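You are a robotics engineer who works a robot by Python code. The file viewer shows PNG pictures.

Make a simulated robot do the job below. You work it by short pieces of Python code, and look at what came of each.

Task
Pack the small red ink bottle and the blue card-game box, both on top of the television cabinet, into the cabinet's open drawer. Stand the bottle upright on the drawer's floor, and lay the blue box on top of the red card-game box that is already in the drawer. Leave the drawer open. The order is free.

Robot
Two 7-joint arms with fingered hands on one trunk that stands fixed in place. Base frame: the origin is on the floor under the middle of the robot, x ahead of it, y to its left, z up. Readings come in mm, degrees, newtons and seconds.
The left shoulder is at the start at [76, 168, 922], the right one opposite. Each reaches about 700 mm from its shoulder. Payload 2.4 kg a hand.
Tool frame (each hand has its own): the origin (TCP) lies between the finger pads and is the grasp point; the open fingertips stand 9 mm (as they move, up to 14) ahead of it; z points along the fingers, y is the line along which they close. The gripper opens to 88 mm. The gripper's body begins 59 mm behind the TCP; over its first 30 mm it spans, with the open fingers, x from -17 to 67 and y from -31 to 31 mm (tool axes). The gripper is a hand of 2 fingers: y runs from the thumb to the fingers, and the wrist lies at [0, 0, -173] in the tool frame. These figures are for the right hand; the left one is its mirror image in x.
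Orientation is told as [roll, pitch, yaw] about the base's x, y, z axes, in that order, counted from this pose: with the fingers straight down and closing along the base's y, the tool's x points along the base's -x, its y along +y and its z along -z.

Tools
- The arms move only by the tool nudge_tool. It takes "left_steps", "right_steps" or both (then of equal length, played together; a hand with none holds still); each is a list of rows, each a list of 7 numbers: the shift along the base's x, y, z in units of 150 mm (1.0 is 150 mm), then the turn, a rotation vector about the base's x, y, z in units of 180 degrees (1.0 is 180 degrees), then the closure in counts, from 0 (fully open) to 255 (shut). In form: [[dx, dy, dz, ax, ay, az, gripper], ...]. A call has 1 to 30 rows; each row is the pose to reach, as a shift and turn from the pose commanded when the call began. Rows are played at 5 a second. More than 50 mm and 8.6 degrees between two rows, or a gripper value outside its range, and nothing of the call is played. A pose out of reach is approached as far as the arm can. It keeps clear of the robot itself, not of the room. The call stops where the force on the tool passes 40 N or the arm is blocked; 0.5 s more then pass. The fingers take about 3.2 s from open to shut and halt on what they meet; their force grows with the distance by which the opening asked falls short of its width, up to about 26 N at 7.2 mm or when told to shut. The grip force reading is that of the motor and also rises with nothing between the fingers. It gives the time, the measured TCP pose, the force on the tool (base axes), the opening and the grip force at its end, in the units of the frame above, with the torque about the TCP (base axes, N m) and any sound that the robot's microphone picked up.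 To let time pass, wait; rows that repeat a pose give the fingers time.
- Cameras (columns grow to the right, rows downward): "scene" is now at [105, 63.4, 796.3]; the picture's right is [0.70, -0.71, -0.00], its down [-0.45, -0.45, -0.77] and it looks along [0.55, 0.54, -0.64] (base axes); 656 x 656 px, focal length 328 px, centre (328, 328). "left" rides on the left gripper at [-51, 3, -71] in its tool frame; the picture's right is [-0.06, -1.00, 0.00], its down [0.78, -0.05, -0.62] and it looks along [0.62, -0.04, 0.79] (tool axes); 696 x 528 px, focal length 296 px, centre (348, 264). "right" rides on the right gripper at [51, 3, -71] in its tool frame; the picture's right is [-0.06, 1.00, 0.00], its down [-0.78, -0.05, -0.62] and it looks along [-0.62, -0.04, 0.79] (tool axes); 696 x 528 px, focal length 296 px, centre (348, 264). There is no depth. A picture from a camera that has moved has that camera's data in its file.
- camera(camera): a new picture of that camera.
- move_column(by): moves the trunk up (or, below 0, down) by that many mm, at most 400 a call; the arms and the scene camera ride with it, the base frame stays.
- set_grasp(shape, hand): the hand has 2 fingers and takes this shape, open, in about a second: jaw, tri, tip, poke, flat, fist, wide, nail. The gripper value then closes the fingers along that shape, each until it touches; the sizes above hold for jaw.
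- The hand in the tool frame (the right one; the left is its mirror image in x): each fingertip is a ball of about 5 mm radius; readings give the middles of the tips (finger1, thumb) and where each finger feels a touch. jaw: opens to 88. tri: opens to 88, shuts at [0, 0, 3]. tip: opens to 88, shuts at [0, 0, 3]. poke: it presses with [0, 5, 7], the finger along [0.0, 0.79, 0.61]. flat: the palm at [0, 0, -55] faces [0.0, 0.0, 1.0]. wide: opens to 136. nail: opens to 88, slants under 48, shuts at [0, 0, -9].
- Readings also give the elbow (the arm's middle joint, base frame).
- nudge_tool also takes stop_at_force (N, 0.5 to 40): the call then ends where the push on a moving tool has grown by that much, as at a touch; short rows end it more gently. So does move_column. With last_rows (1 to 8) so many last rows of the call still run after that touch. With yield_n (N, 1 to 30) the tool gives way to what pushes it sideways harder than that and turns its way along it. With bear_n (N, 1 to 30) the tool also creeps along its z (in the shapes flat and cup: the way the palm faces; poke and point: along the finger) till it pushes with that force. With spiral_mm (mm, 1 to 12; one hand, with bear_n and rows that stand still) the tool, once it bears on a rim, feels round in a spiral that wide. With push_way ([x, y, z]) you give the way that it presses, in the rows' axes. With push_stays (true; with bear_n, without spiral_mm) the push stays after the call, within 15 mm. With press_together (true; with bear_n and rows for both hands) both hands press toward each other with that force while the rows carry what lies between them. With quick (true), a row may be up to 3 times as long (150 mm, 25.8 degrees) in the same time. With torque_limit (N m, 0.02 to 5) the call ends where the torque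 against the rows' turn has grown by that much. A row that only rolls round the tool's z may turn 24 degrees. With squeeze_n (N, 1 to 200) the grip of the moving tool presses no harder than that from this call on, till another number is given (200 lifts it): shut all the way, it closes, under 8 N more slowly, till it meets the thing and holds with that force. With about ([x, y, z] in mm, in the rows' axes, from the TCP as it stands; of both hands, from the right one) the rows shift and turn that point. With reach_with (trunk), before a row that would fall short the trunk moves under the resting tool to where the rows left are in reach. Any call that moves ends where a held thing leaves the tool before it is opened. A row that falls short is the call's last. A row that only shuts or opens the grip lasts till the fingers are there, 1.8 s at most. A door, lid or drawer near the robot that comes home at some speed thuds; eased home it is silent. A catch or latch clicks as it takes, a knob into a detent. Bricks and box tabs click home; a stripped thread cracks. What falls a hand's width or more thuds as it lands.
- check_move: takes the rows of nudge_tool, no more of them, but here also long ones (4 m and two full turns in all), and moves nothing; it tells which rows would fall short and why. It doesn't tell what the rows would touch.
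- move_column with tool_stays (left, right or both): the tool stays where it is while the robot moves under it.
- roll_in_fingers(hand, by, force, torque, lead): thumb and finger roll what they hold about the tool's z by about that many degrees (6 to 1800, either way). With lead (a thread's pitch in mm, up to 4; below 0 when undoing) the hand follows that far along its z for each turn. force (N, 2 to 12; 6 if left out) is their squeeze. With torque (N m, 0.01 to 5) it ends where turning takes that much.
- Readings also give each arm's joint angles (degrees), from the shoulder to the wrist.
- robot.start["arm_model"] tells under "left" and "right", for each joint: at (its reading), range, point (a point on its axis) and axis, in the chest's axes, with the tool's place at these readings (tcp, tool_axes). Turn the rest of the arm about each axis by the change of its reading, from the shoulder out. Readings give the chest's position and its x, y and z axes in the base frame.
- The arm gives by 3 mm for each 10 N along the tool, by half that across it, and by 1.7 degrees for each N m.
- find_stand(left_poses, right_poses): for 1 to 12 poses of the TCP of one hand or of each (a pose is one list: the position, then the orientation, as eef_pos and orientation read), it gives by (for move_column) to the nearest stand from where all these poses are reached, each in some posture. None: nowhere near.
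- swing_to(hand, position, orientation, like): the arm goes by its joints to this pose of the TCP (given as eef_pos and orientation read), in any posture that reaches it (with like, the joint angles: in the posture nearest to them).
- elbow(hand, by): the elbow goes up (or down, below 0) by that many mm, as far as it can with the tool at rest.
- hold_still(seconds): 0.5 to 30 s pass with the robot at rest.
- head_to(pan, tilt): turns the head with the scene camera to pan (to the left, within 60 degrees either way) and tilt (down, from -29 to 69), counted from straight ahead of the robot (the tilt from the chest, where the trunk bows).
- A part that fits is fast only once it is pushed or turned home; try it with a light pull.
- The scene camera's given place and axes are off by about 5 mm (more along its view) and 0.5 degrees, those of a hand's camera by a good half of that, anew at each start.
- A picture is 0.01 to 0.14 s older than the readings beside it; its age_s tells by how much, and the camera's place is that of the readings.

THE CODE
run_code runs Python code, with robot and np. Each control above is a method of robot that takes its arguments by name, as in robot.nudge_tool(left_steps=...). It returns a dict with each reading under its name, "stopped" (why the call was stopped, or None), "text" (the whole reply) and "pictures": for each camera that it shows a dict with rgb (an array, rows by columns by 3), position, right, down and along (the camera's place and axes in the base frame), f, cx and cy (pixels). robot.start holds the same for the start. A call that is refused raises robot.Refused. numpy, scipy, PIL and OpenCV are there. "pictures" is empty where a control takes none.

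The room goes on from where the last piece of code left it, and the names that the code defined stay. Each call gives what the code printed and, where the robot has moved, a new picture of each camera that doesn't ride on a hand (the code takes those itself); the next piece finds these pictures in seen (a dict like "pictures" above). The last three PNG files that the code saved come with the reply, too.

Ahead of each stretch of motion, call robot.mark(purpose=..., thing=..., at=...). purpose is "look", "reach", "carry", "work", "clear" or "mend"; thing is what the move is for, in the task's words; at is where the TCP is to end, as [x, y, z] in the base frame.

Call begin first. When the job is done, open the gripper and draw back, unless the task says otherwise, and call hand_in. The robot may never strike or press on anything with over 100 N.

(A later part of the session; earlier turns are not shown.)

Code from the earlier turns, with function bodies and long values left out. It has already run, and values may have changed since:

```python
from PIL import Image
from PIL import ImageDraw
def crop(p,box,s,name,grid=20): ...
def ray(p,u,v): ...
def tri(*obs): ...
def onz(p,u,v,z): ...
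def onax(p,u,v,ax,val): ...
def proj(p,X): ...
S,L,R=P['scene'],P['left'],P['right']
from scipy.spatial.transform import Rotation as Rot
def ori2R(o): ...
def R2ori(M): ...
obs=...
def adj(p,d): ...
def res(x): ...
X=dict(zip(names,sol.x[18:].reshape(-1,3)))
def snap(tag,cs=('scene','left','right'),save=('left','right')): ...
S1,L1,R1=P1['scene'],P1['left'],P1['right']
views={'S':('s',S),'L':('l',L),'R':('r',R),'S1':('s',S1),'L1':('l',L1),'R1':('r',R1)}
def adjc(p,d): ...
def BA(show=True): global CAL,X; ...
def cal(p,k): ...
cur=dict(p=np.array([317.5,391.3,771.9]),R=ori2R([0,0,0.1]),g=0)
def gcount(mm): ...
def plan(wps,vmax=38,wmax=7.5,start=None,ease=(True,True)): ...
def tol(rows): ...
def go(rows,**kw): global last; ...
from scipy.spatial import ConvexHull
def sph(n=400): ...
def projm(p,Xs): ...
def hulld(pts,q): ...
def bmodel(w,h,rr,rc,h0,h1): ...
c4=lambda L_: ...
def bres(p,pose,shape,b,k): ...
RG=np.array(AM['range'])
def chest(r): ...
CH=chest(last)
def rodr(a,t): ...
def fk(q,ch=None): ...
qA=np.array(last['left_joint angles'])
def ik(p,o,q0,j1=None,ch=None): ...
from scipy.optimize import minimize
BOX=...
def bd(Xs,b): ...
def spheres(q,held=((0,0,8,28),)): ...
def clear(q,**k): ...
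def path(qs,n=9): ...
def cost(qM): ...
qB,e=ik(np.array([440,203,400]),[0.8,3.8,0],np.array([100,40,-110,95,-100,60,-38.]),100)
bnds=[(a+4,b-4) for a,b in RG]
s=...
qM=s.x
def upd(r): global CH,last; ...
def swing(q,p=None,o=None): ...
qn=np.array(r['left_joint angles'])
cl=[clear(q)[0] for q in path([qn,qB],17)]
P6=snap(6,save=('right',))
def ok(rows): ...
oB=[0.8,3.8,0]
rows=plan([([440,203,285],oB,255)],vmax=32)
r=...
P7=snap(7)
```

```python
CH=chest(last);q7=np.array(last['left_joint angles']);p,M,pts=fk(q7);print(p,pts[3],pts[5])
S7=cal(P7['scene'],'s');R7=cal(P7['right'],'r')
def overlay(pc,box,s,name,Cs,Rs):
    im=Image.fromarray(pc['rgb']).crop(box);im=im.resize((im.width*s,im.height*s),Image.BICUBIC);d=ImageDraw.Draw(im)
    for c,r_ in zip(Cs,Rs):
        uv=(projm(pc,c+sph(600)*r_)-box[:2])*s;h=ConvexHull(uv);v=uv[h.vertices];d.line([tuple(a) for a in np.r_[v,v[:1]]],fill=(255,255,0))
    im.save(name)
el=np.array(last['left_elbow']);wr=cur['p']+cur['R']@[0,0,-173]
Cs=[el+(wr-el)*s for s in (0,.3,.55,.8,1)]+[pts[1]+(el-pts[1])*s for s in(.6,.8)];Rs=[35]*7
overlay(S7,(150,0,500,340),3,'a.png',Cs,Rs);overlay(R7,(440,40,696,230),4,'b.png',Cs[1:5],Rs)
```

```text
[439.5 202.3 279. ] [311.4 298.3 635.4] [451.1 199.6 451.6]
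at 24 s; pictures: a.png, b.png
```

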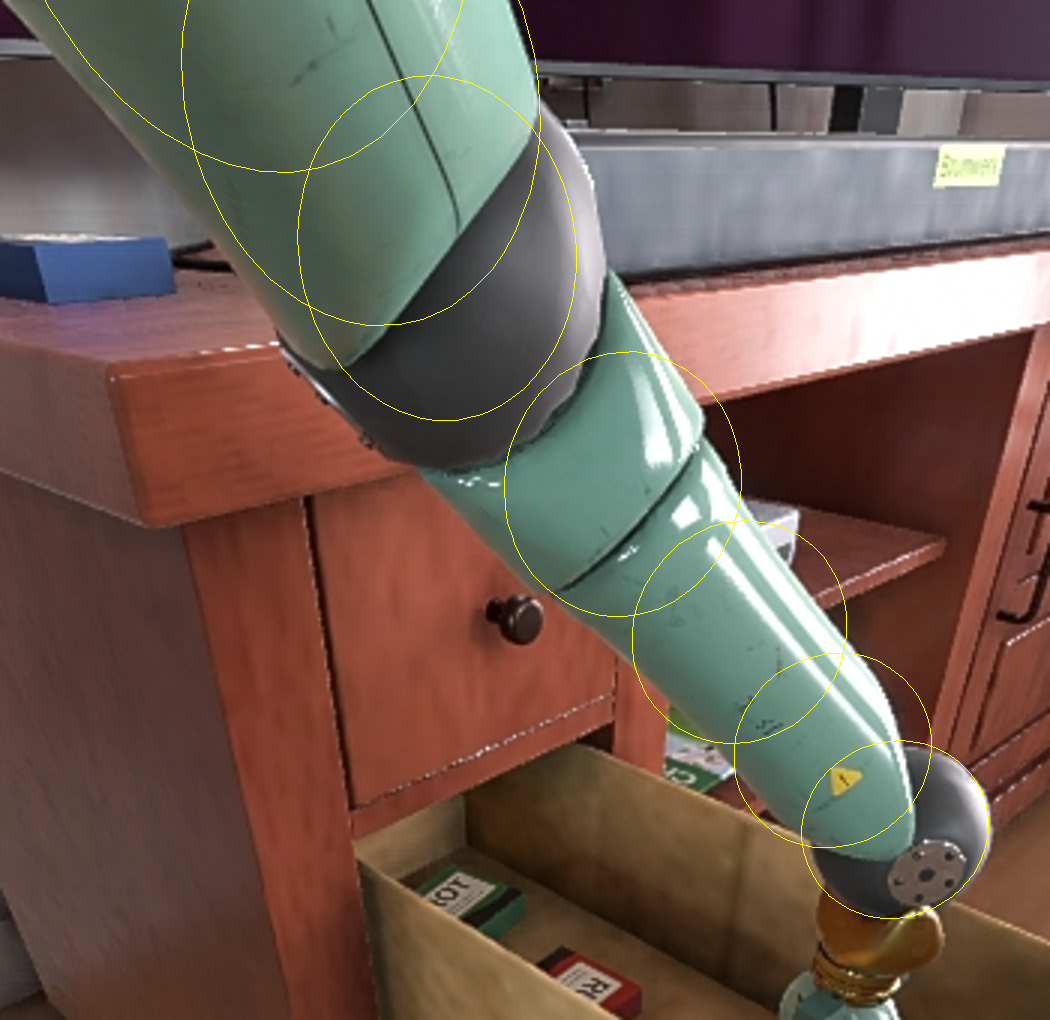

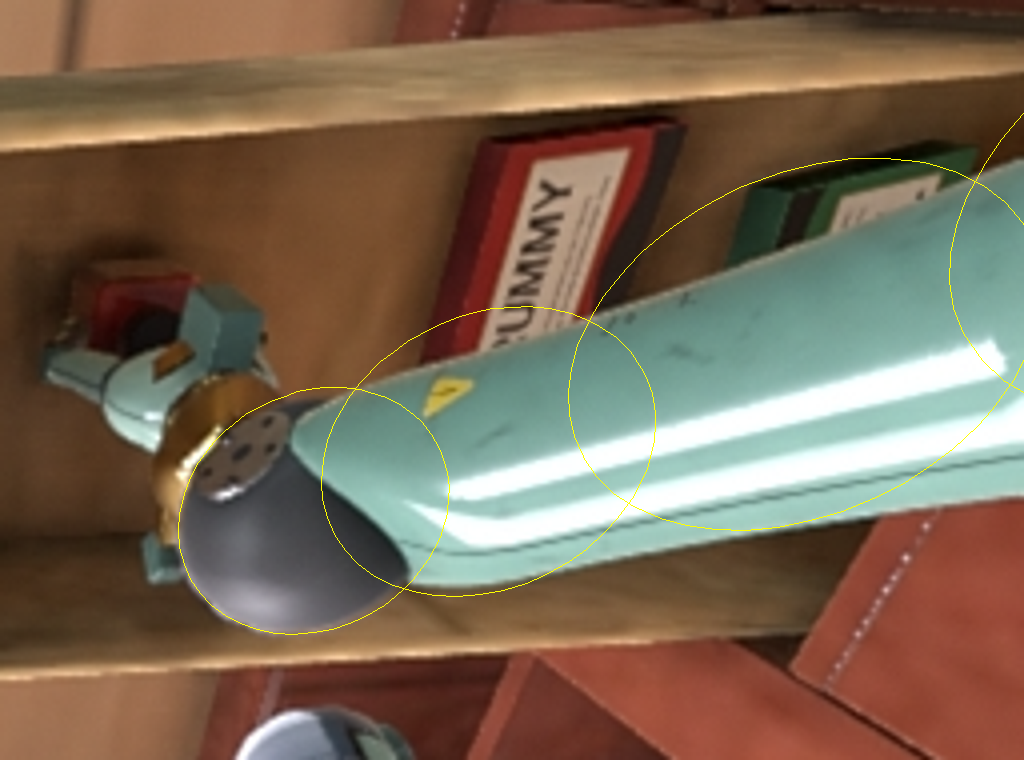

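```python
def chest_at(up):
    s=up/150;a=np.arcsin(0.3831)*(1-s)+np.arcsin(0.2268)*s
    return np.array([99.8-38.5*s,0.5,775.6+up]),np.array([[np.cos(a),0,-np.sin(a)],[0,1,0],[np.sin(a),0,np.cos(a)]]).T
def spheres(q,held=()):
    p,M,pts=fk(q);C=[];Rr=[]
    for s in np.linspace(0.3,1,6): C.append(pts[1]+(pts[3]-pts[1])*s);Rr.append(44 if s>.95 else 39)
    for s in np.linspace(0.08,1,14): C.append(pts[3]+(pts[5]-pts[3])*s);Rr.append(37 if s<.25 else 33 if s<.95 else 36)
    for x,y,z,r_ in ((0,0,-130,28),(0,15,-78,17),(0,-15,-78,17),(-51,0,-80,19),(26,0,-75,11),(26,0,-94,11),(0,40,-25,12),(0,-40,-25,12))+tuple(held):
        C.append(p+M@[x,y,z]);Rr.append(r_)
    return np.array(C),np.array(Rr),p,M,pts
def rep(q,ns=('top','body','knob','nwall')):
    C,Rr,p,M,pts=spheres(q);return {n:round((bd(C,BOX[n])-Rr).min()) for n in ns},pts[3]
for up in (0,25,45):
  CH=chest_at(up)
  for t in (13,16):
    q,e=ik(np.array([370,648,620]),[0,-t,89],np.array([110,70,-90,40,-100,80,-35.]),110);print('UP',up,'t',t,'pick',q,round(e,1),rep(q,('tv','bar')))
    for j1 in (20,30,40,50,60,70,80):
        q,e=ik(np.array([433,368,282]),[0,-t,4],np.array([j1,45,-80,60,-120,40,-50.]),j1)
        if e<0.5: print('    place',q,rep(q))
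CH=chest(last)
```

```text
UP 0 t 13 pick [ 110.    77.8  -79.3   37.1 -106.6   86.   -42. ] 0.0 ({'tv': 16, 'bar': 94}, array([199. , 425.4, 771.4]))
    place [  30.1   38.5  -15.5   65.2 -137.4   56.   -90.4] ({'top': 47, 'body': 11, 'knob': 24, 'nwall': 13}, array([170.5, 329.6, 558.9]))
    place [  40.    50.5  -45.8   65.2 -122.9   44.5  -77.8] ({'top': 15, 'body': 11, 'knob': 24, 'nwall': 13}, array([190.3, 363.1, 597.1]))
    place [  50.    54.6  -65.9   65.2 -115.6   37.6  -72. ] ({'top': 5, 'body': 11, 'knob': 24, 'nwall': 13}, array([207.3, 373. , 618.1]))
    place [  60.    56.1  -83.9   65.2 -109.7   31.8  -67.7] ({'top': -1, 'body': 11, 'knob': 24, 'nwall': 13}, array([223.4, 376.4, 634.3]))
    place [  70.    55.9 -101.4   65.2 -103.9   26.   -64.1] ({'top': -2, 'body': 11, 'knob': 24, 'nwall': 13}, array([240.1, 375.8, 648.5]))
    place [  80.    53.7 -119.7   65.2  -96.9   19.5  -61. ] ({'top': 2, 'body': 11, 'knob': 24, 'nwall': 13}, array([259.3, 370.8, 662.3]))
UP 0 t 16 pick [ 110.    80.7  -81.5   44.  -107.3   84.2  -37.6] 0.0 ({'tv': 21, 'bar': 91}, array([186. , 429.2, 770.9]))
    place [  30.    43.5  -24.2   67.  -133.    48.9  -84.8] ({'top': 37, 'body': 12, 'knob': 32, 'nwall': 9}, array([167.3, 345.3, 571.1]))
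    place [  40.    52.5  -49.5   67.  -123.4   39.4  -74.2] ({'top': 12, 'body': 12, 'knob': 32, 'nwall': 9}, array([187.2, 368.8, 602.3]))
    place [  50.    56.   -68.5   67.  -118.    33.1  -67.9] ({'top': 3, 'body': 12, 'knob': 32, 'nwall': 9}, array([204.2, 376.9, 621.6]))
    place [  60.    57.2  -85.9   67.  -113.8   27.6  -62.6] ({'top': -2, 'body': 12, 'knob': 32, 'nwall': 9}, array([220.2, 379.6, 636.8]))
    place [  70.    56.8 -103.    67.  -110.1   22.2  -57.4] ({'top': -4, 'body': 12, 'knob': 32, 'nwall': 9}, array([237. , 378.6, 650.3]))
    place [  80.    54.5 -121.    67.  -106.7   15.9  -51.1] ({'top': 0, 'body': 12, 'knob': 32, 'nwall': 9}, array([256.4, 373.5, 663.5]))
UP 25 t 13 pick [110.   75.9 -91.3  34.1 -98.   80.  -41.8] 0.0 ({'tv': 16, 'bar': 94}, array([201.5, 422.4, 793.3]))
    place [  40.    43.3  -42.6   53.5 -122.9   42.5  -86.2] ({'top': 28, 'body': 11, 'knob': 24, 'nwall': 13}, array([197.1, 339. , 603.9]))
    place [  50.    48.2  -67.6   53.5 -110.6   34.4  -79.5] ({'top': 18, 'body': 11, 'knob': 24, 'nwall': 13}, array([215.4, 351.6, 626.3]))
    place [  60.    49.5  -89.2   53.5 -100.1   27.4  -75.8] ({'top': 14, 'body': 11, 'knob': 24, 'nwall': 13}, array([233.4, 354.9, 643.2]))
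    place [  70.    48.4 -110.6   53.5  -87.5   20.2  -74.6] ({'top': 16, 'body': 11, 'knob': 24, 'nwall': 13}, array([253.1, 352.1, 657.9]))
    place [  79.9   43.9 -135.    53.5  -62.7   11.6  -82.9] ({'top': 22, 'body': 12, 'knob': 24, 'nwall': 13}, array([277.8, 340.6, 671.7]))
UP 25 t 16 pick [ 110.    79.   -91.9   41.6 -100.8   78.4  -36.9] 0.0 ({'tv': 21, 'bar': 91}, array([187.6, 427. , 793.2]))
    place [  30.2   31.    -8.    55.8 -142.    50.6  -99.6] ({'top': 57, 'body': 12, 'knob': 32, 'nwall': 9}, array([173.9, 303.3, 568.9]))
    place [  40.    45.7  -47.7   55.7 -121.6   37.2  -82.5] ({'top': 24, 'body': 12, 'knob': 32, 'nwall': 9}, array([193.4, 346.3, 609.1]))
    place [  50.    49.7  -70.7   55.7 -112.1   29.6  -75.5] ({'top': 16, 'body': 12, 'knob': 32, 'nwall': 9}, array([211.9, 356.5, 629.6]))
    place [  60.    50.7  -91.3   55.7 -103.8   23.   -70.7] ({'top': 11, 'body': 12, 'knob': 32, 'nwall': 9}, array([230.2, 358.9, 645.5]))
    place [  70.    49.4 -112.1   55.7  -94.2   16.   -67.3] ({'top': 14, 'body': 12, 'knob': 32, 'nwall': 9}, array([250.1, 355.6, 659.6]))
    place [  80.    44.8 -135.7   55.7  -73.8    7.2  -71.8] ({'top': 21, 'body': 12, 'knob': 32, 'nwall': 9}, array([275.2, 343.9, 673. ]))
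UP 45 t 13 pick [ 110.    73.1 -103.2   30.1  -88.3   74.8  -42.9] 0.0 ({'tv': 16, 'bar': 94}, array([208.1, 417.8, 810.1]))
    place [  40.    34.8  -32.1   40.8 -126.6   42.1  -97.7] ({'top': 44, 'body': 11, 'knob': 24, 'nwall': 13}, array([206.5, 309.3, 607.7]))
    place [  50.    41.4  -67.5   40.8 -103.9   32.1  -89.9] ({'top': 32, 'body': 11, 'knob': 24, 'nwall': 13}, array([224.4, 326.9, 631.5]))
    place [ 60.   42.5 -95.4  40.8 -83.9  24.  -88.7] ({'top': 29, 'body': 11, 'knob': 24, 'nwall': 13}, array([243.3, 329.7, 648.1]))
    place [  69.9   39.8 -124.5   40.9  -53.    16.   -97.9] ({'top': 31, 'body': 12, 'knob': 24, 'nwall': 13}, array([265.2, 322.7, 661.8]))
UP 45 t 16 pick [ 110.    76.7 -101.3   38.5  -94.1   73.4  -37.1] 0.0 ({'tv': 21, 'bar': 91}, array([192.3, 423.8, 810.9]))
    place [  40.    38.3  -41.5   43.8 -121.    36.1  -93.2] ({'top': 38, 'body': 12, 'knob': 32, 'nwall': 9}, array([201.4, 320.6, 613.4]))
    place [  50.    43.3  -71.8   43.8 -103.6   27.   -86.2] ({'top': 28, 'body': 12, 'knob': 32, 'nwall': 9}, array([220.2, 333.6, 634.8]))
    place [ 60.   44.  -97.7  43.8 -86.4  19.2 -84.4] ({'top': 26, 'body': 12, 'knob': 32, 'nwall': 9}, array([239.7, 335.2, 650.6]))
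    place [  69.9   41.1 -125.    43.8  -56.1   11.2  -94.8] ({'top': 29, 'body': 12, 'knob': 32, 'nwall': 9}, array([262.3, 327.9, 664. ]))
at 24 s; pictures: none, as the robot has not moved
```

```python
robot.mark(purpose='clear',thing='small red ink bottle',at=[440,205,317])
r=go([[0,0,0,0,0,0,gcount(68)]])
assert r['left_finger_gap']>55
r=robot.move_column(by=40);upd(r)
P8=snap(8,save=('left',))
crop(S,(70,110,170,150),10,'a.png',10);crop(S1,(10,0,110,40),10,'b.png',10)
```

```text
time: 25.5
left_eef_pos: [440.1, 204.7, 276.5]
left_orientation: [0.9, 4.0, 0.0]
left_ft_force: [-1.2, 0.4, -0.2]
left_mean force: [-0.3, 0.15, 0.15]
left_torque: [-0.01, -0.01, 0.04]
left_finger_gap: 68.9
left_grip_force: 0.0
left_shape: jaw
left_fingertips: [[-0.1, 39.3, 3.9], [0.0, -40.3, 3.6]]
left_joint angles: [80.5, 34.4, -112.0, 67.3, -101.5, 47.6, -47.6]
left_elbow: [311.9, 296.9, 636.4]
left joints allow a turn about the tool's z of: [120.0, -220.0]
trunk travel left (down, up): [-5.0, 845.0]
chest position: [100.1, -0.6, 775.4]
chest axes: [[0.9237, -0.0003, -0.383], [0.0, 1.0, -0.0008], [0.383, 0.0007, 0.9237]]
head pan, tilt: [44.8, 39.2]
stopped None
time: 26.6
left_eef_pos: [439.9, 204.8, 315.6]
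left_orientation: [1.0, 3.8, 0.1]
left_ft_force: [0.0, 0.4, 0.8]
left_torque: [-0.01, -0.05, 0.01]
left_finger_gap: 69.1
left_grip_force: 0.1
left_shape: jaw
left_fingertips: [[-0.1, 39.3, 3.9], [0.0, -40.3, 3.6]]
left_joint angles: [69.4, 34.2, -95.1, 63.1, -109.4, 55.0, -53.1]
left_elbow: [281.8, 297.5, 654.8]
stopped None
at 27 s; pictures: scene, left8.png, a.png, b.png
```

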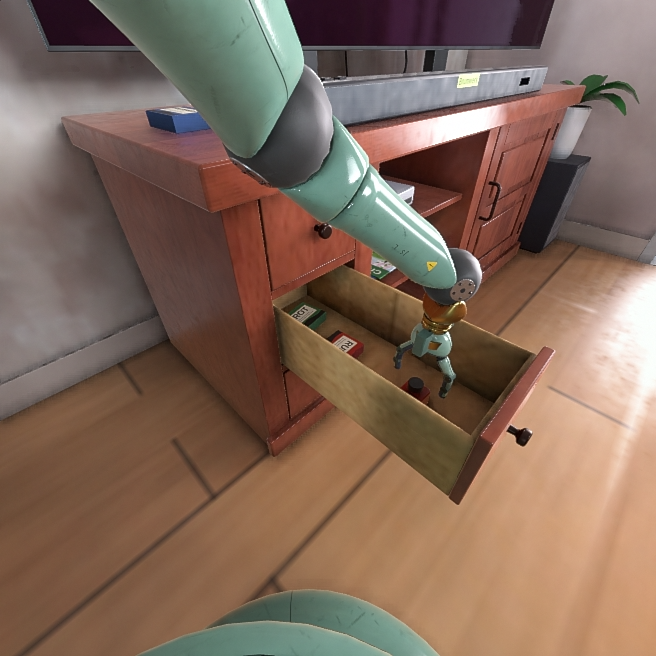

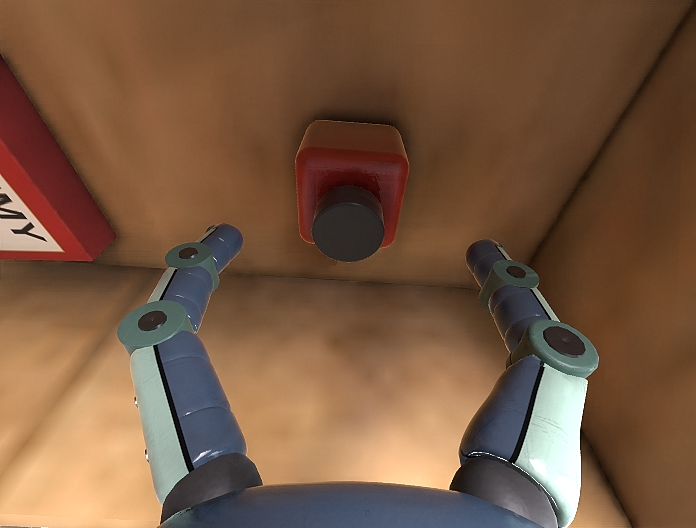

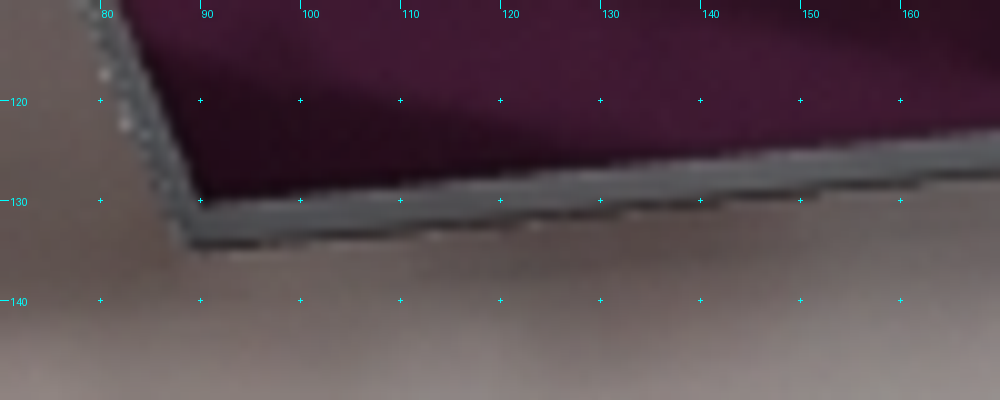

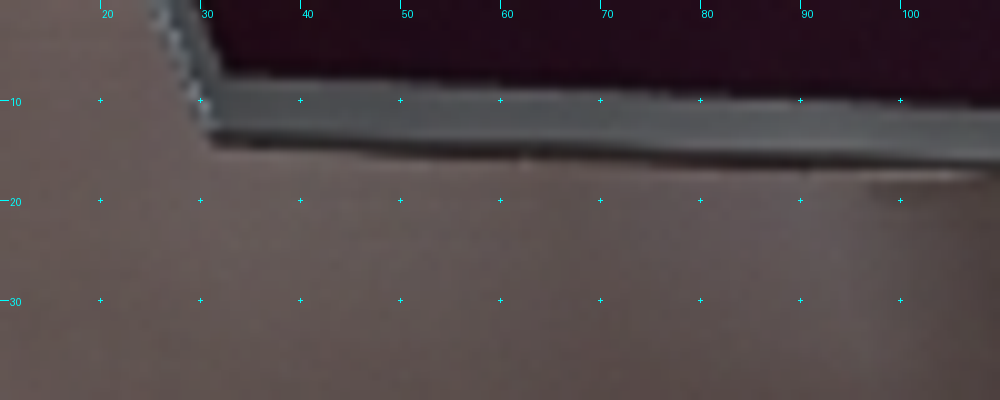

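```python
Sa=cal(S,'s');S1a=cal(S1,'s');Ra=cal(R,'r')
print('tv corner',tri((Sa,90,130.5),(S1a,32.5,7.3)),tri((Sa,89,134.5),(S1a,31,13.7)))
o,d1=ray(S1a,31,13.7);_,d2=ray(S1a,545,32);n=np.cross(d1,d2)
for uv in((89,134.5),(170,127.4),(300,114.5)):
    so,sd=ray(Sa,*uv);print('tv',so+sd*((o-so)@n)/(sd@n))
def simrows(rows,q,start=None):
    s0=start or cur;out=[];prev=np.zeros(6)
    for r_ in rows:
        for s in(.34,.67,1):
            a=prev+(np.array(r_[:6])-prev)*s
            p=s0['p']+a[:3]*150;Rt=Rot.from_rotvec(a[3:]*180,degrees=True).as_matrix()@s0['R']
            def f(q):
                b,M,_=fk(q);return np.r_[b-p,3*Rot.from_matrix(M@Rt.T).as_rotvec(degrees=True)]
            for _ in range(3):
                e=f(q);J=np.array([(f(q+0.01*v)-e)/0.01 for v in np.eye(7)]).T
                dq=-np.linalg.pinv(J)@e;bad=(q+dq<RG[:,0])|(q+dq>RG[:,1])
                if bad.any(): J[:,bad]=0;dq=-np.linalg.pinv(J)@e
                q=np.clip(q+dq,RG[:,0],RG[:,1])
        prev=np.array(r_[:6]);out.append(q)
    return out
g1=gcount(84);oP=[0,-15,89]
w_b=[([438,212,390],[0,0,4],gcount(72)),([405,290,590],[0,-12,45],g1),([380,400,680],[0,-15,75],g1),([371,540,688],oP,g1),([370,632,665],oP,g1)]
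rows=plan(w_b,vmax=36);ok(rows)
qs=simrows(rows,np.array(last['left_joint angles']))
for q in qs:
    d,n,p,M,pts=clear(q,held=((0,47,3,6),(0,-47,3,6)));print(round(d),n,p,q,pts[3])
ok(plan(w_b+[([370,648,620.5],oP,g1)],vmax=36))
```

```text
tv corner (array([263.6, 779. , 707.8]), [0.1, 0.1]) (array([260.5, 784.5, 701.7]), [0.7, 0.7])
tv [261.2 784.8 701.7]
tv [386.  753.4 701.7]
tv [653.1 700.6 702.5]
22 every row is in reach
37 fwall [439.8 205.3 327.4] [  70.2   35.9  -94.9   65.9 -109.7   55.5  -51.9] [283.8 303.4 659.9]
56 fwall [439.4 207.1 351. ] [  72.3   40.4  -94.7   74.2 -111.3   57.3  -47.3] [280.2 321.4 673.6]
62 top [438.2 211.4 386.1] [  75.3   46.4  -94.    84.7 -113.1   60.3  -40.9] [272.8 344.1 693. ]
68 top [435.8 217.7 420.9] [  78.    51.9  -92.8   93.8 -114.6   63.5  -34.3] [263.2 363.1 711. ]
78 top [431.7 226.8 454.9] [  80.4   57.3  -91.2  102.  -115.7   66.9  -26.7] [250.9 379.8 727.9]
90 top [426.3 238.1 488.1] [  82.8   62.4  -89.4  109.2 -116.1   70.7  -18.9] [237.1 394.1 743.7]
103 top [420.4 250.8 518.9] [  85.2   67.   -87.4  114.9 -115.7   74.6  -11.7] [223.1 405.3 757.9]
99 top [414.4 264.6 547.4] [  87.6   71.1  -85.4  119.1 -114.4   78.5   -5.4] [209.4 414.1 770.4]
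86 top [408.4 280.2 574.8] [  90.2   74.9  -83.2  122.  -112.1   82.4   -0.1] [195.7 421.1 781.8]
72 top [402.3 298.5 601.8] [  93.    78.5  -80.8  123.3 -108.9   86.6    3.8] [181.8 426.7 792. ]
57 top [396.1 319.9 627.8] [  95.8   81.8  -78.5  123.1 -105.7   90.9    6.7] [168.  431.  800.6]
51 top [389.8 344.6 651.8] [  98.4   84.8  -76.2  121.5 -103.1   95.1    8.5] [154.6 434.1 807.4]
56 top [383.8 373.4 671.4] [ 100.4   87.6  -74.4  118.3 -101.7   98.5    9. ] [142.  436.2 812. ]
40 bar [379.3 407.  680.8] [ 101.2   90.   -73.7  113.4 -101.8   99.6    7.5] [130.7 437.5 814.6]
14 bar [376.1 442.2 684.1] [ 101.4   91.5  -73.5  107.  -102.6   99.3    4.6] [123.5 438.2 815.7]
17 bar [373.6 477.5 686.3] [ 101.5   91.9  -73.4   99.4 -103.5   98.8    0.8] [121.4 438.3 816.1]
19 bar [371.8 512.8 687.7] [ 101.6   91.4  -73.2   90.8 -104.8   98.    -4.6] [124.  438.1 815.9]
25 bar [370.9 548.3 687.7] [ 101.8   89.9  -72.9   80.9 -106.3   96.4  -12.1] [131.  437.5 815.2]
52 bar [370.3 583.1 681.7] [ 101.8   87.3  -73.    69.7 -107.7   93.5  -20.5] [143.  436.  813.5]
56 top [370.1 609.2 673.4] [ 101.7   84.3  -73.2   59.4 -108.6   90.5  -27.3] [157.  433.6 811.4]
42 tv [370.  625.4 667.5] [ 101.8   81.6  -73.3   51.6 -109.3   88.5  -32.1] [169.2 430.8 809.8]
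35 tv [370. 632. 665.] [ 102.    80.3  -73.3   47.9 -109.6   87.6  -34.3] [175.4 429.2 809.2]
24 every row is in reach
at 27 s; pictures: scene
```

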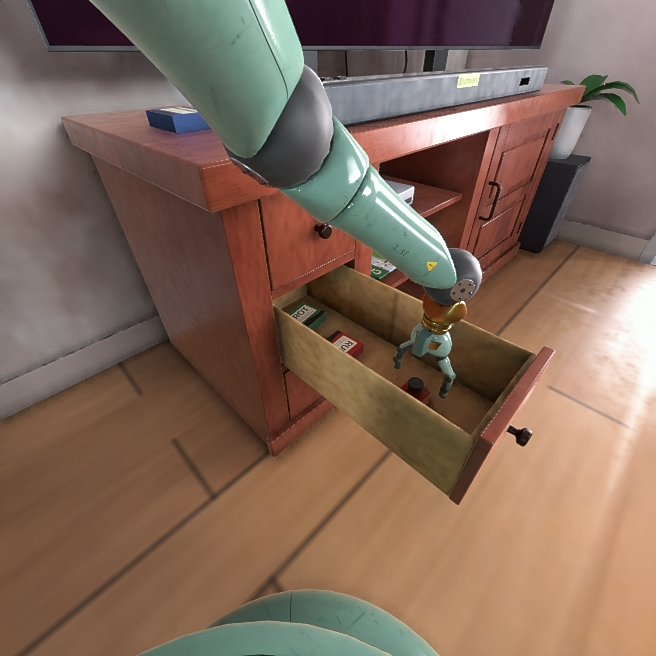

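```python
BOX['tv']=([245,730,700],[700,800,1400])
w_b=[([438,212,390],[0,0,4],gcount(72)),([400,290,585],[0,-12,45],g1),([362,400,672],[0,-15,75],g1),([360,530,680],oP,g1),([370,636,665],oP,g1)]
rows=plan(w_b,vmax=36);assert ok(rows) and ok(plan(w_b+[([370,648,620.5],oP,g1)],vmax=36))
qs=simrows(rows,np.array(last['left_joint angles']))
cl=[clear(q,held=((0,47,3,6),(0,-47,3,6)))[0] for q in qs];print(np.array(cl),qs[-1]);assert min(cl)>20
robot.mark(purpose='reach',thing='blue card-game box',at=[370,648,620])
r=go(rows)
P9=snap(9,cs=('scene','left'),save=('left',))
crop(P9['scene'],(100,20,260,150),6,'a.png',10)
```

```text
22 every row is in reach
24 every row is in reach
[ 37.5  56.4  61.6  67.8  78.1  89.2 102.5  99.   85.2  70.8  54.8  46.5
  49.   46.4  26.6  27.   27.3  32.7  54.8  52.3  48.7  46.4] [ 102.    79.3  -72.5   45.4 -110.3   87.4  -35.9]
time: 31.4
left_eef_pos: [371.0, 635.1, 666.2]
left_orientation: [0.0, -14.8, 88.8]
left_ft_force: [-0.5, 0.8, -0.7]
left_torque: [0.0, -0.01, 0.0]
left_finger_gap: 83.3
left_grip_force: 0.2
left_shape: jaw
left_fingertips: [[0.5, 47.5, 4.4], [0.0, -48.2, 3.4]]
left_joint angles: [102.0, 80.2, -71.7, 47.4, -110.4, 88.5, -35.3]
left_elbow: [176.9, 429.4, 807.1]
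left joints allow a turn about the tool's z of: [130.0, -210.0]
trunk travel left (down, up): [-45.0, 805.0]
chest position: [88.3, 1.6, 816.2]
chest axes: [[0.9415, -0.0007, -0.337], [0.0, 1.0, -0.002], [0.337, 0.0018, 0.9415]]
head pan, tilt: [44.8, 39.2]
stopped None
at 31 s; pictures: scene, left9.png, a.png
```

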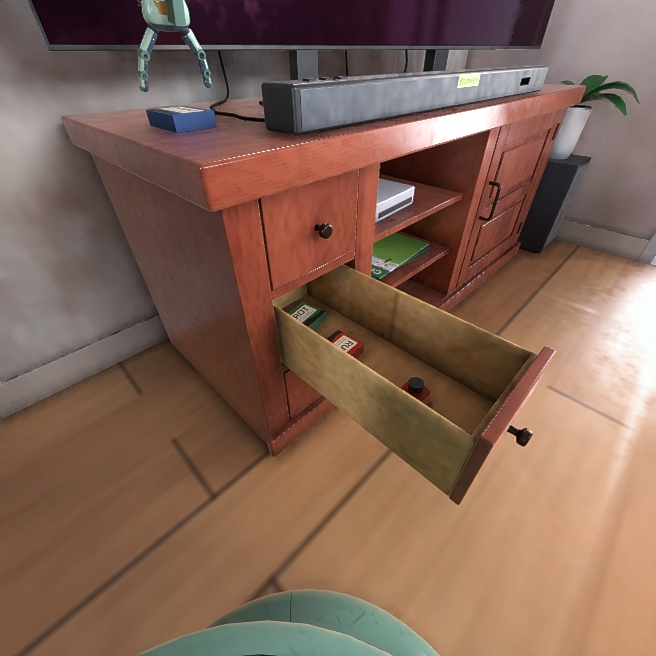

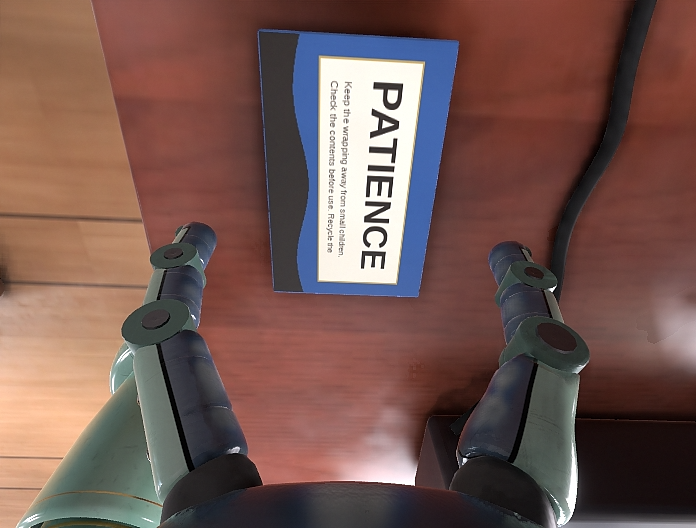

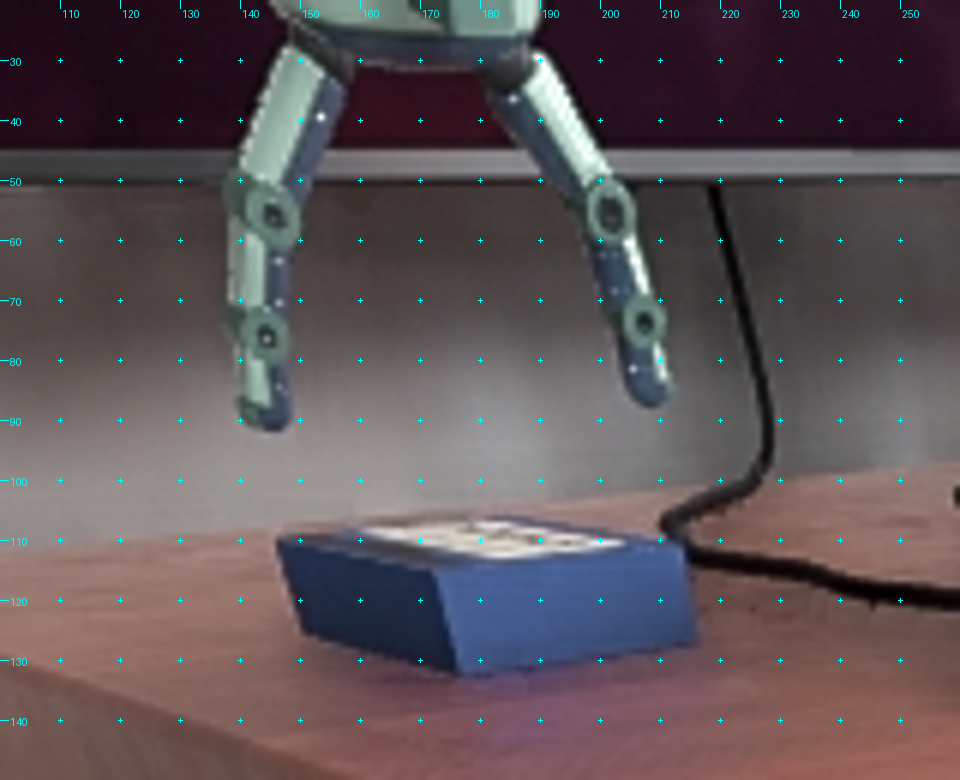

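```python
views['L9']=('l',P9['left']);views['S9']=('s',P9['scene'])
obs['b_nl']+=[('L9',258.3,29.5),('S9',146,109.7)];obs['b_nr']+=[('L9',273.5,292),('S9',172.3,114.7)]
obs['b_fr']=[('L9',419,297),('S9',213.5,110.2)];obs['b_nrb']+=[('S9',176.7,133)]
BA(False);L9a=cal(P9['left'],'l')
print({k:X[k] for k in X if k.startswith(('b_','r_','cab'))})
zt=np.mean([X[k][2] for k in('b_nl','b_nr','b_fr')])
cs=np.array([onz(L9a,*uv,zt) for uv in((258.3,29.5),(459.5,41),(419,297),(273.5,292))]);print(cs,cs.mean(0))
ax=(cs[0]+cs[1]-cs[2]-cs[3])/2;print(np.degrees(np.arctan2(ax[1],ax[0])),np.linalg.norm(ax),np.linalg.norm(cs[1]-cs[0]),np.linalg.norm(cs[2]-cs[3]))
print('cable',[onz(L9a,*uv,611) for uv in((632,20),(605,130),(562,220),(552,280))],'bar',onz(L9a,428,416,608.5))
```

```text
43.415457555685336 [[-0.93, 0.49, -5.58, -0.19, -0.36, 0.09], [-0.67, -0.75, 0.86, 0.2, -0.18, -0.27], [-0.93, 0.98, 0.98, -0.2, -0.3, 0.18]]
{'cab': array([272.4, 408.4, 608.1]), 'b_nl': array([338.4, 695.9, 630. ]), 'b_nr': array([338. , 601.7, 630.7]), 'b_nrb': array([337.9, 601.2, 608.6]), 'r_f+': array([475.7, 403.9, 270.7]), 'r_f-': array([480.3, 340.8, 270.6]), 'r_n+': array([383.8, 398.3, 271. ]), 'r_n-': array([386.7, 334.6, 270.8]), 'r_f-b': array([480.4, 340.9, 249. ]), 'b_frb': array([402.1, 598.7, 608.6]), 'b_fr': array([402.7, 601.5, 630.9])}
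[[338.5 695.8 630.5]
 [403.  695.7 630.5]
 [402.9 601.1 630.5]
 [337.9 601.2 630.5]] [370.6 648.5 630.5]
89.81668152888429 94.60447306340353 64.49653226372594 64.99813133027484
cable [array([471.8, 710. , 611. ]), array([476.2, 673. , 611. ]), array([470.8, 634.1, 611. ]), array([476.1, 602.7, 611. ])] bar [427.9 500.3 608.5]
at 31 s; pictures: none, as the robot has not moved
```

```python
BOX['bar']=([426,432,609],[1400,505,672])
oP=[0,-15,89.8]
rows=plan([([370.2,648.5,620.2],oP,gcount(80))],vmax=22);assert ok(rows)
robot.mark(purpose='reach',thing='blue card-game box',at=[371,648,620])
r=go(rows)
assert r['stopped'] is None and np.linalg.norm(cur['p']-[370.6,648,620.5])<3.5
r=go([[0,0,0,0,0,0,255]],squeeze_n=18)
P10=snap(10,cs=('scene','left'),save=('left',))
crop(P10['scene'],(100,20,260,150),6,'a.png',10)
```

```text
5 every row is in reach
time: 33.5
left_eef_pos: [369.4, 647.8, 621.8]
left_orientation: [-0.2, -15.0, 90.0]
left_ft_force: [-0.9, 0.1, 0.7]
left_torque: [0.0, -0.02, 0.03]
left_finger_gap: 79.8
left_grip_force: 0.0
left_shape: jaw
left_fingertips: [[0.2, 44.6, 4.6], [0.6, -45.3, 3.3]]
left_joint angles: [94.7, 77.5, -72.8, 39.7, -105.9, 79.8, -37.1]
left_elbow: [184.3, 426.8, 795.1]
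left joints allow a turn about the tool's z of: [130.0, -210.0]
trunk travel left (down, up): [-45.0, 805.0]
chest position: [88.2, 1.6, 816.2]
chest axes: [[0.9415, -0.0007, -0.337], [0.0, 1.0, -0.002], [0.337, 0.0018, 0.9415]]
head pan, tilt: [44.8, 39.2]
stopped None
time: 35.2
left_eef_pos: [369.8, 648.0, 621.3]
left_orientation: [-0.2, -15.0, 89.9]
left_ft_force: [0.6, -0.3, 0.5]
left_mean force: [0.07, -0.05, 0.08]
left_torque: [0.03, 0.04, -0.02]
left_finger_gap: 58.4
left_grip_force: 17.7
left_shape: jaw
left_fingertips: [[-0.4, 34.2, 3.8], [0.1, -35.1, 2.7]]
left_touch: [[0.6, 32.0, 4.4], [-0.2, -33.8, 3.2]]
left_joint angles: [94.7, 77.3, -72.8, 39.3, -105.9, 79.7, -37.3]
left_elbow: [187.9, 426.8, 794.7]
left joints allow a turn about the tool's z of: [130.0, -210.0]
trunk travel left (down, up): [-45.0, 805.0]
chest position: [88.4, 1.6, 816.2]
chest axes: [[0.9415, -0.0007, -0.3371], [0.0, 1.0, -0.002], [0.3371, 0.0018, 0.9415]]
head pan, tilt: [44.8, 39.2]
stopped None
at 35 s; pictures: scene, left10.png, a.png
```

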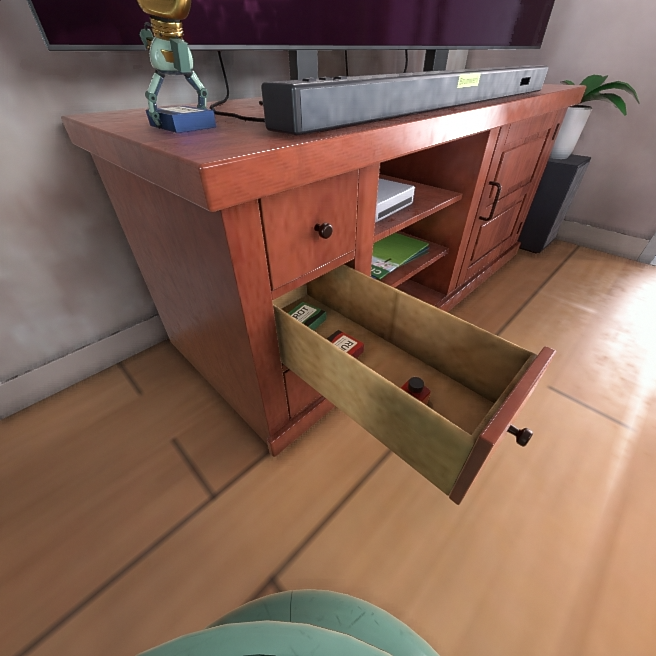

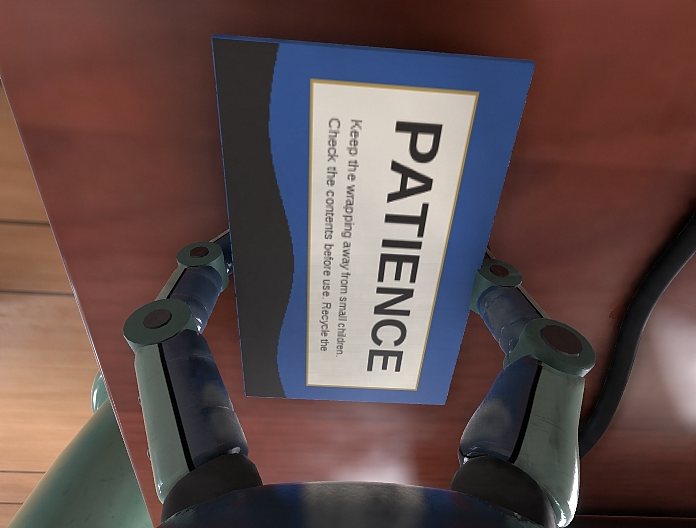

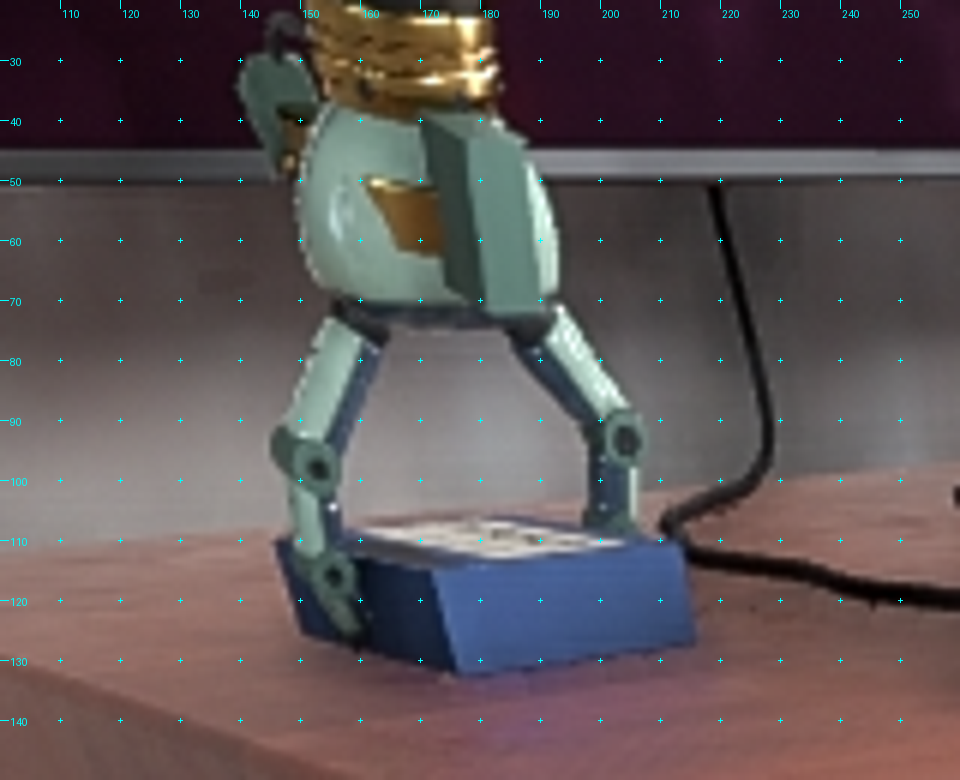

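```python
oD=[0,-15,3.6]
w1=[([367,640,645],oP,255),([358,560,658],oP,255)]
w2=[([355,420,662],[0,-15,80],255),([375,325,645],[0,-15,55],255),([420,305,520],[0,-15,18],255),([441,325,410],oD,255),([441,345,350],oD,255)]
w3=[([434,368,300],oD,255),([433,368.5,280],oD,255)]
Mh=ori2R(oP).T
held=tuple((*(Mh@[a*32,b*47,c]),1) for a in(-1,1) for b in(-1,0,1) for c in(-18,9))
rows=plan(w1+w2+w3,vmax=36);good=ok(rows)
qs=simrows(rows,np.array(last['left_joint angles']))
for q in qs:
    d,n,p,M,pts=clear(q,held=held);print(round(d),n,p,q,rep(q))
assert good
robot.mark(purpose='carry',thing='blue card-game box',at=[432,369,284])
rows=plan(w1,vmax=26);assert ok(rows)
r=go(rows)
P11=snap(11,cs=('scene','left'),save=('left',))
crop(P11['scene'],(100,20,260,150),6,'a.png',10)
```

```text
26 every row is in reach
4 top [368.7 645.8 632.5] [  96.5   76.9  -72.6   39.  -107.2   81.3  -37.7] ({'top': 36, 'body': 84, 'knob': 252, 'nwall': 343}, array([189.6, 424.6, 799.2]))
21 top [365.4 632.1 648.7] [  97.2   81.6  -72.3   49.6 -107.6   85.   -32.3] ({'top': 52, 'body': 100, 'knob': 252, 'nwall': 349}, array([169.2, 430.8, 804.9]))
27 top [361.  598.6 655. ] [  95.7   88.2  -72.8   66.7 -105.6   87.3  -21.8] ({'top': 58, 'body': 106, 'knob': 234, 'nwall': 338}, array([139. , 436.6, 810.3]))
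30 top [358.2 564.3 657.8] [  95.1   92.2  -73.3   79.5 -104.5   89.   -13. ] ({'top': 61, 'body': 109, 'knob': 216, 'nwall': 326}, array([120.6, 438.4, 814.5]))
24 bar [356.9 529.9 659.4] [  95.    94.6  -73.5   90.1 -103.7   90.6   -5.5] ({'top': 63, 'body': 111, 'knob': 200, 'nwall': 317}, array([109.7, 438.8, 817.2]))
21 bar [356.  495.5 660.7] [  95.1   96.   -73.5   99.3 -103.1   92.     0.3] ({'top': 64, 'body': 112, 'knob': 189, 'nwall': 310}, array([103.2, 438.8, 818.9]))
22 bar [355.3 461.  661.6] [  95.3   96.5  -73.4  107.6 -102.6   93.3    5.1] ({'top': 65, 'body': 113, 'knob': 183, 'nwall': 306}, array([101. , 438.8, 819.5]))
28 bar [355.  426.6 662. ] [  95.5   96.   -73.1  115.  -102.2   94.6    9.2] ({'top': 65, 'body': 113, 'knob': 183, 'nwall': 306}, array([103.3, 438.8, 819. ]))
26 bar [356.9 392.2 660.7] [  95.6   94.2  -72.9  121.3 -102.1   95.4   11.9] ({'top': 65, 'body': 117, 'knob': 184, 'nwall': 304}, array([111.5, 438.8, 817.1]))
29 top [362.4 360.6 656.6] [  95.4   91.2  -73.   125.8 -102.7   95.5   12.2] ({'top': 70, 'body': 123, 'knob': 187, 'nwall': 300}, array([125.2, 438.1, 813.5]))
27 top [368.9 337.2 651.1] [  95.    88.4  -73.4  128.2 -103.8   94.7   10.4] ({'top': 76, 'body': 128, 'knob': 192, 'nwall': 294}, array([138.3, 436.7, 809.8]))
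31 top [375.8 324.2 644.1] [  94.3   86.6  -74.1  129.  -105.2   92.7    6. ] ({'top': 76, 'body': 127, 'knob': 194, 'nwall': 286}, array([146.4, 435.5, 806.8]))
33 top [383.3 318.  630.9] [  92.8   85.5  -75.5  128.4 -107.4   89.     0.1] ({'top': 70, 'body': 118, 'knob': 180, 'nwall': 273}, array([151. , 434.6, 803.6]))
39 top [391.6 313.  611. ] [  90.5   84.2  -77.6  127.1 -110.4   84.1   -6. ] ({'top': 61, 'body': 106, 'knob': 159, 'nwall': 253}, array([156.3, 433.5, 798.7]))
46 top [400.6 309.1 586. ] [  87.7   82.5  -80.   124.7 -113.7   78.5  -12.3] ({'top': 57, 'body': 92, 'knob': 133, 'nwall': 228}, array([162.9, 431.7, 792.1]))
52 top [409.9 306.3 556.3] [  84.7   80.2  -82.7  120.9 -117.1   72.2  -18.8] ({'top': 56, 'body': 81, 'knob': 105, 'nwall': 200}, array([171.1, 428.9, 783.3]))
52 knob [419.2 305.  523.3] [  81.6   77.2  -85.3  115.8 -119.9   65.5  -25.5] ({'top': 57, 'body': 78, 'knob': 77, 'nwall': 169}, array([180.8, 424.8, 772.2]))
53 knob [427.9 307.5 490.1] [  78.7   74.1  -87.5  109.4 -121.4   58.7  -32.7] ({'top': 66, 'body': 74, 'knob': 53, 'nwall': 141}, array([190.3, 419.7, 760.4]))
40 knob [435.6 313.8 457.1] [  76.1   70.8  -89.4  101.8 -121.4   52.   -40.1] ({'top': 53, 'body': 66, 'knob': 40, 'nwall': 115}, array([199.5, 413.4, 747.7]))
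34 top [440.4 321.6 423.9] [  73.4   67.2  -91.1   93.8 -120.7   45.7  -46.1] ({'top': 34, 'body': 58, 'knob': 36, 'nwall': 92}, array([208.4, 405.7, 733.6]))
21 top [441.  330.4 390.6] [  70.4   63.4  -92.3   85.6 -119.9   39.9  -49. ] ({'top': 21, 'body': 49, 'knob': 44, 'nwall': 71}, array([215.7, 396.6, 717.9]))
13 top [441.  341.9 358.1] [  67.4   59.1  -93.4   76.  -116.7   34.1  -53.8] ({'top': 13, 'body': 38, 'knob': 42, 'nwall': 53}, array([222.7, 385.1, 700.7]))
10 top [438.4 357.3 327.5] [  64.4   54.6  -94.    65.  -109.3   28.4  -62.7] ({'top': 10, 'body': 22, 'knob': 29, 'nwall': 28}, array([228.1, 371.8, 682.6]))
12 body [434.3 367.6 303.6] [  61.3   50.4  -93.3   55.2 -100.5   24.7  -73.1] ({'top': 14, 'body': 12, 'knob': 25, 'nwall': 16}, array([231. , 358. , 665.2]))
10 nwall [433.3 368.4 286.9] [ 58.8  46.3 -91.6  47.7 -94.3  23.3 -81.1] ({'top': 21, 'body': 11, 'knob': 27, 'nwall': 10}, array([233.7, 343.8, 650.4]))
10 nwall [433.  368.5 280. ] [ 57.7  44.3 -90.2  44.  -91.3  23.1 -85.3] ({'top': 26, 'body': 11, 'knob': 29, 'nwall': 10}, array([234.6, 336.6, 643.5]))
7 every row is in reach
time: 37.4
left_eef_pos: [356.7, 560.8, 656.3]
left_orientation: [-0.1, -14.9, 89.9]
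left_ft_force: [0.4, 0.1, -1.7]
left_torque: [0.03, 0.0, -0.01]
left_finger_gap: 57.7
left_grip_force: 17.9
left_shape: jaw
left_fingertips: [[-0.4, 34.2, 3.8], [0.1, -35.1, 2.7]]
left_touch: [[-0.3, 31.0, 3.2], [0.1, -34.0, 2.2]]
left_joint angles: [93.4, 93.5, -71.9, 82.2, -104.0, 89.0, -11.4]
left_elbow: [116.6, 438.9, 816.1]
left joints allow a turn about the tool's z of: [160.0, -180.0]
trunk travel left (down, up): [-45.0, 805.0]
chest position: [88.1, 1.6, 816.2]
chest axes: [[0.9415, -0.0006, -0.3369], [0.0, 1.0, -0.002], [0.3369, 0.0019, 0.9415]]
head pan, tilt: [44.8, 39.2]
stopped None
at 37 s; pictures: scene, left11.png, a.png
```

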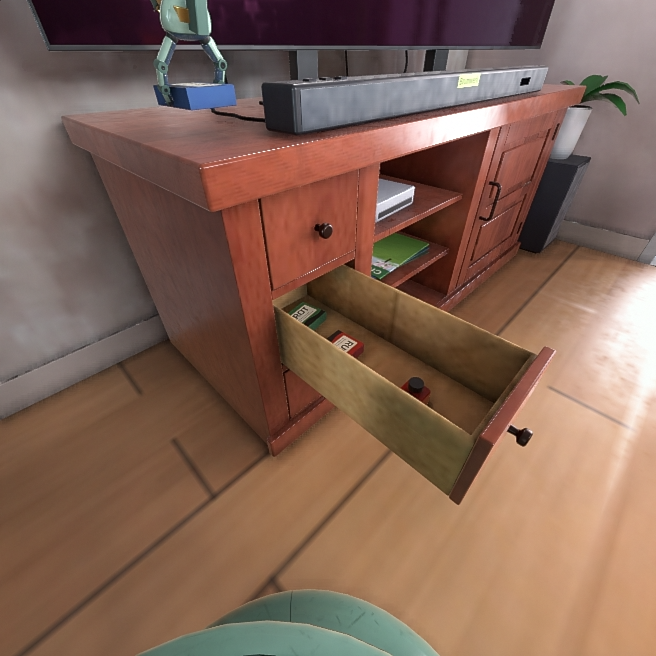

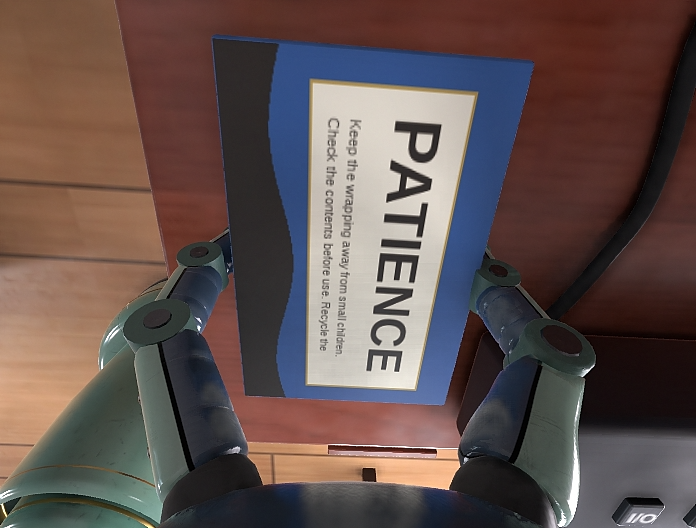

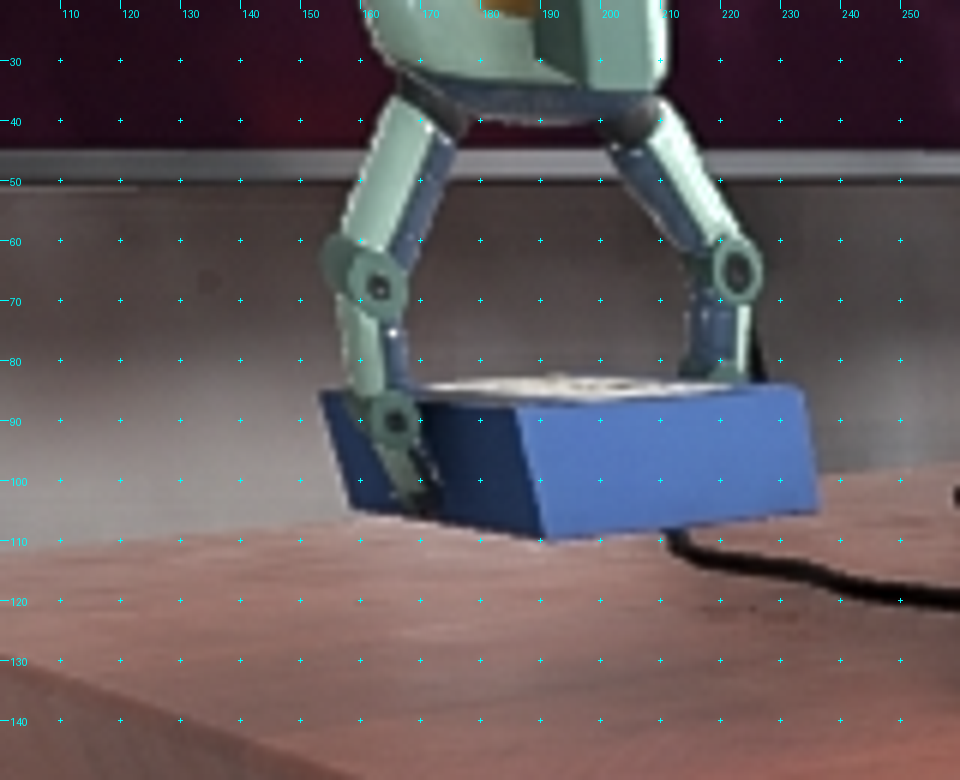

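```python
w2=[([352,420,660],[0,-15,82],255),([372,322,645],[0,-15,56],255),([420,290,520],[0,-15,18],255),([441,292,410],oD,255),([440,322,322],oD,255)]
w3=[([434,366,297],oD,255),([433,368.5,280],oD,255)]
assert ok(plan(w2+w3,vmax=34))
rows=plan(w2,vmax=34);assert ok(rows)
qs=simrows(rows,np.array(last['left_joint angles']));cl=[clear(q,held=held)[:2] for q in qs];print([(round(a),b) for a,b in cl]);assert min(a for a,b in cl)>20
r=go(rows)
P12=snap(12)
```

```text
24 every row is in reach
22 every row is in reach
[(29, 'top'), (25, 'bar'), (23, 'bar'), (25, 'bar'), (29, 'bar'), (30, 'bar'), (28, 'top'), (26, 'top'), (33, 'top'), (38, 'top'), (47, 'top'), (56, 'top'), (64, 'top'), (67, 'knob'), (70, 'knob'), (63, 'knob'), (51, 'top'), (30, 'nwall'), (28, 'nwall'), (25, 'top'), (23, 'top'), (22, 'top')]
time: 42.2
left_eef_pos: [438.7, 321.8, 321.5]
left_orientation: [0.3, -14.7, 3.4]
left_ft_force: [0.0, 0.6, -0.5]
left_torque: [-0.02, 0.03, -0.01]
left_finger_gap: 57.7
left_grip_force: 17.4
left_shape: jaw
left_fingertips: [[-0.4, 34.2, 3.8], [0.1, -35.1, 2.7]]
left_touch: [[0.2, 31.8, 4.4], [0.4, -33.8, 2.5]]
left_joint angles: [64.1, 52.7, -94.1, 70.3, -121.3, 31.4, -49.2]
left_elbow: [232.0, 367.4, 677.8]
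left joints allow a turn about the tool's z of: [160.0, -270.0]
trunk travel left (down, up): [-45.0, 805.0]
chest position: [86.9, 0.9, 817.2]
chest axes: [[0.9417, -0.0004, -0.3365], [0.0, 1.0, -0.0013], [0.3365, 0.0012, 0.9417]]
head pan, tilt: [44.8, 39.2]
stopped None
at 42 s; pictures: scene, left12.png, right12.png
```

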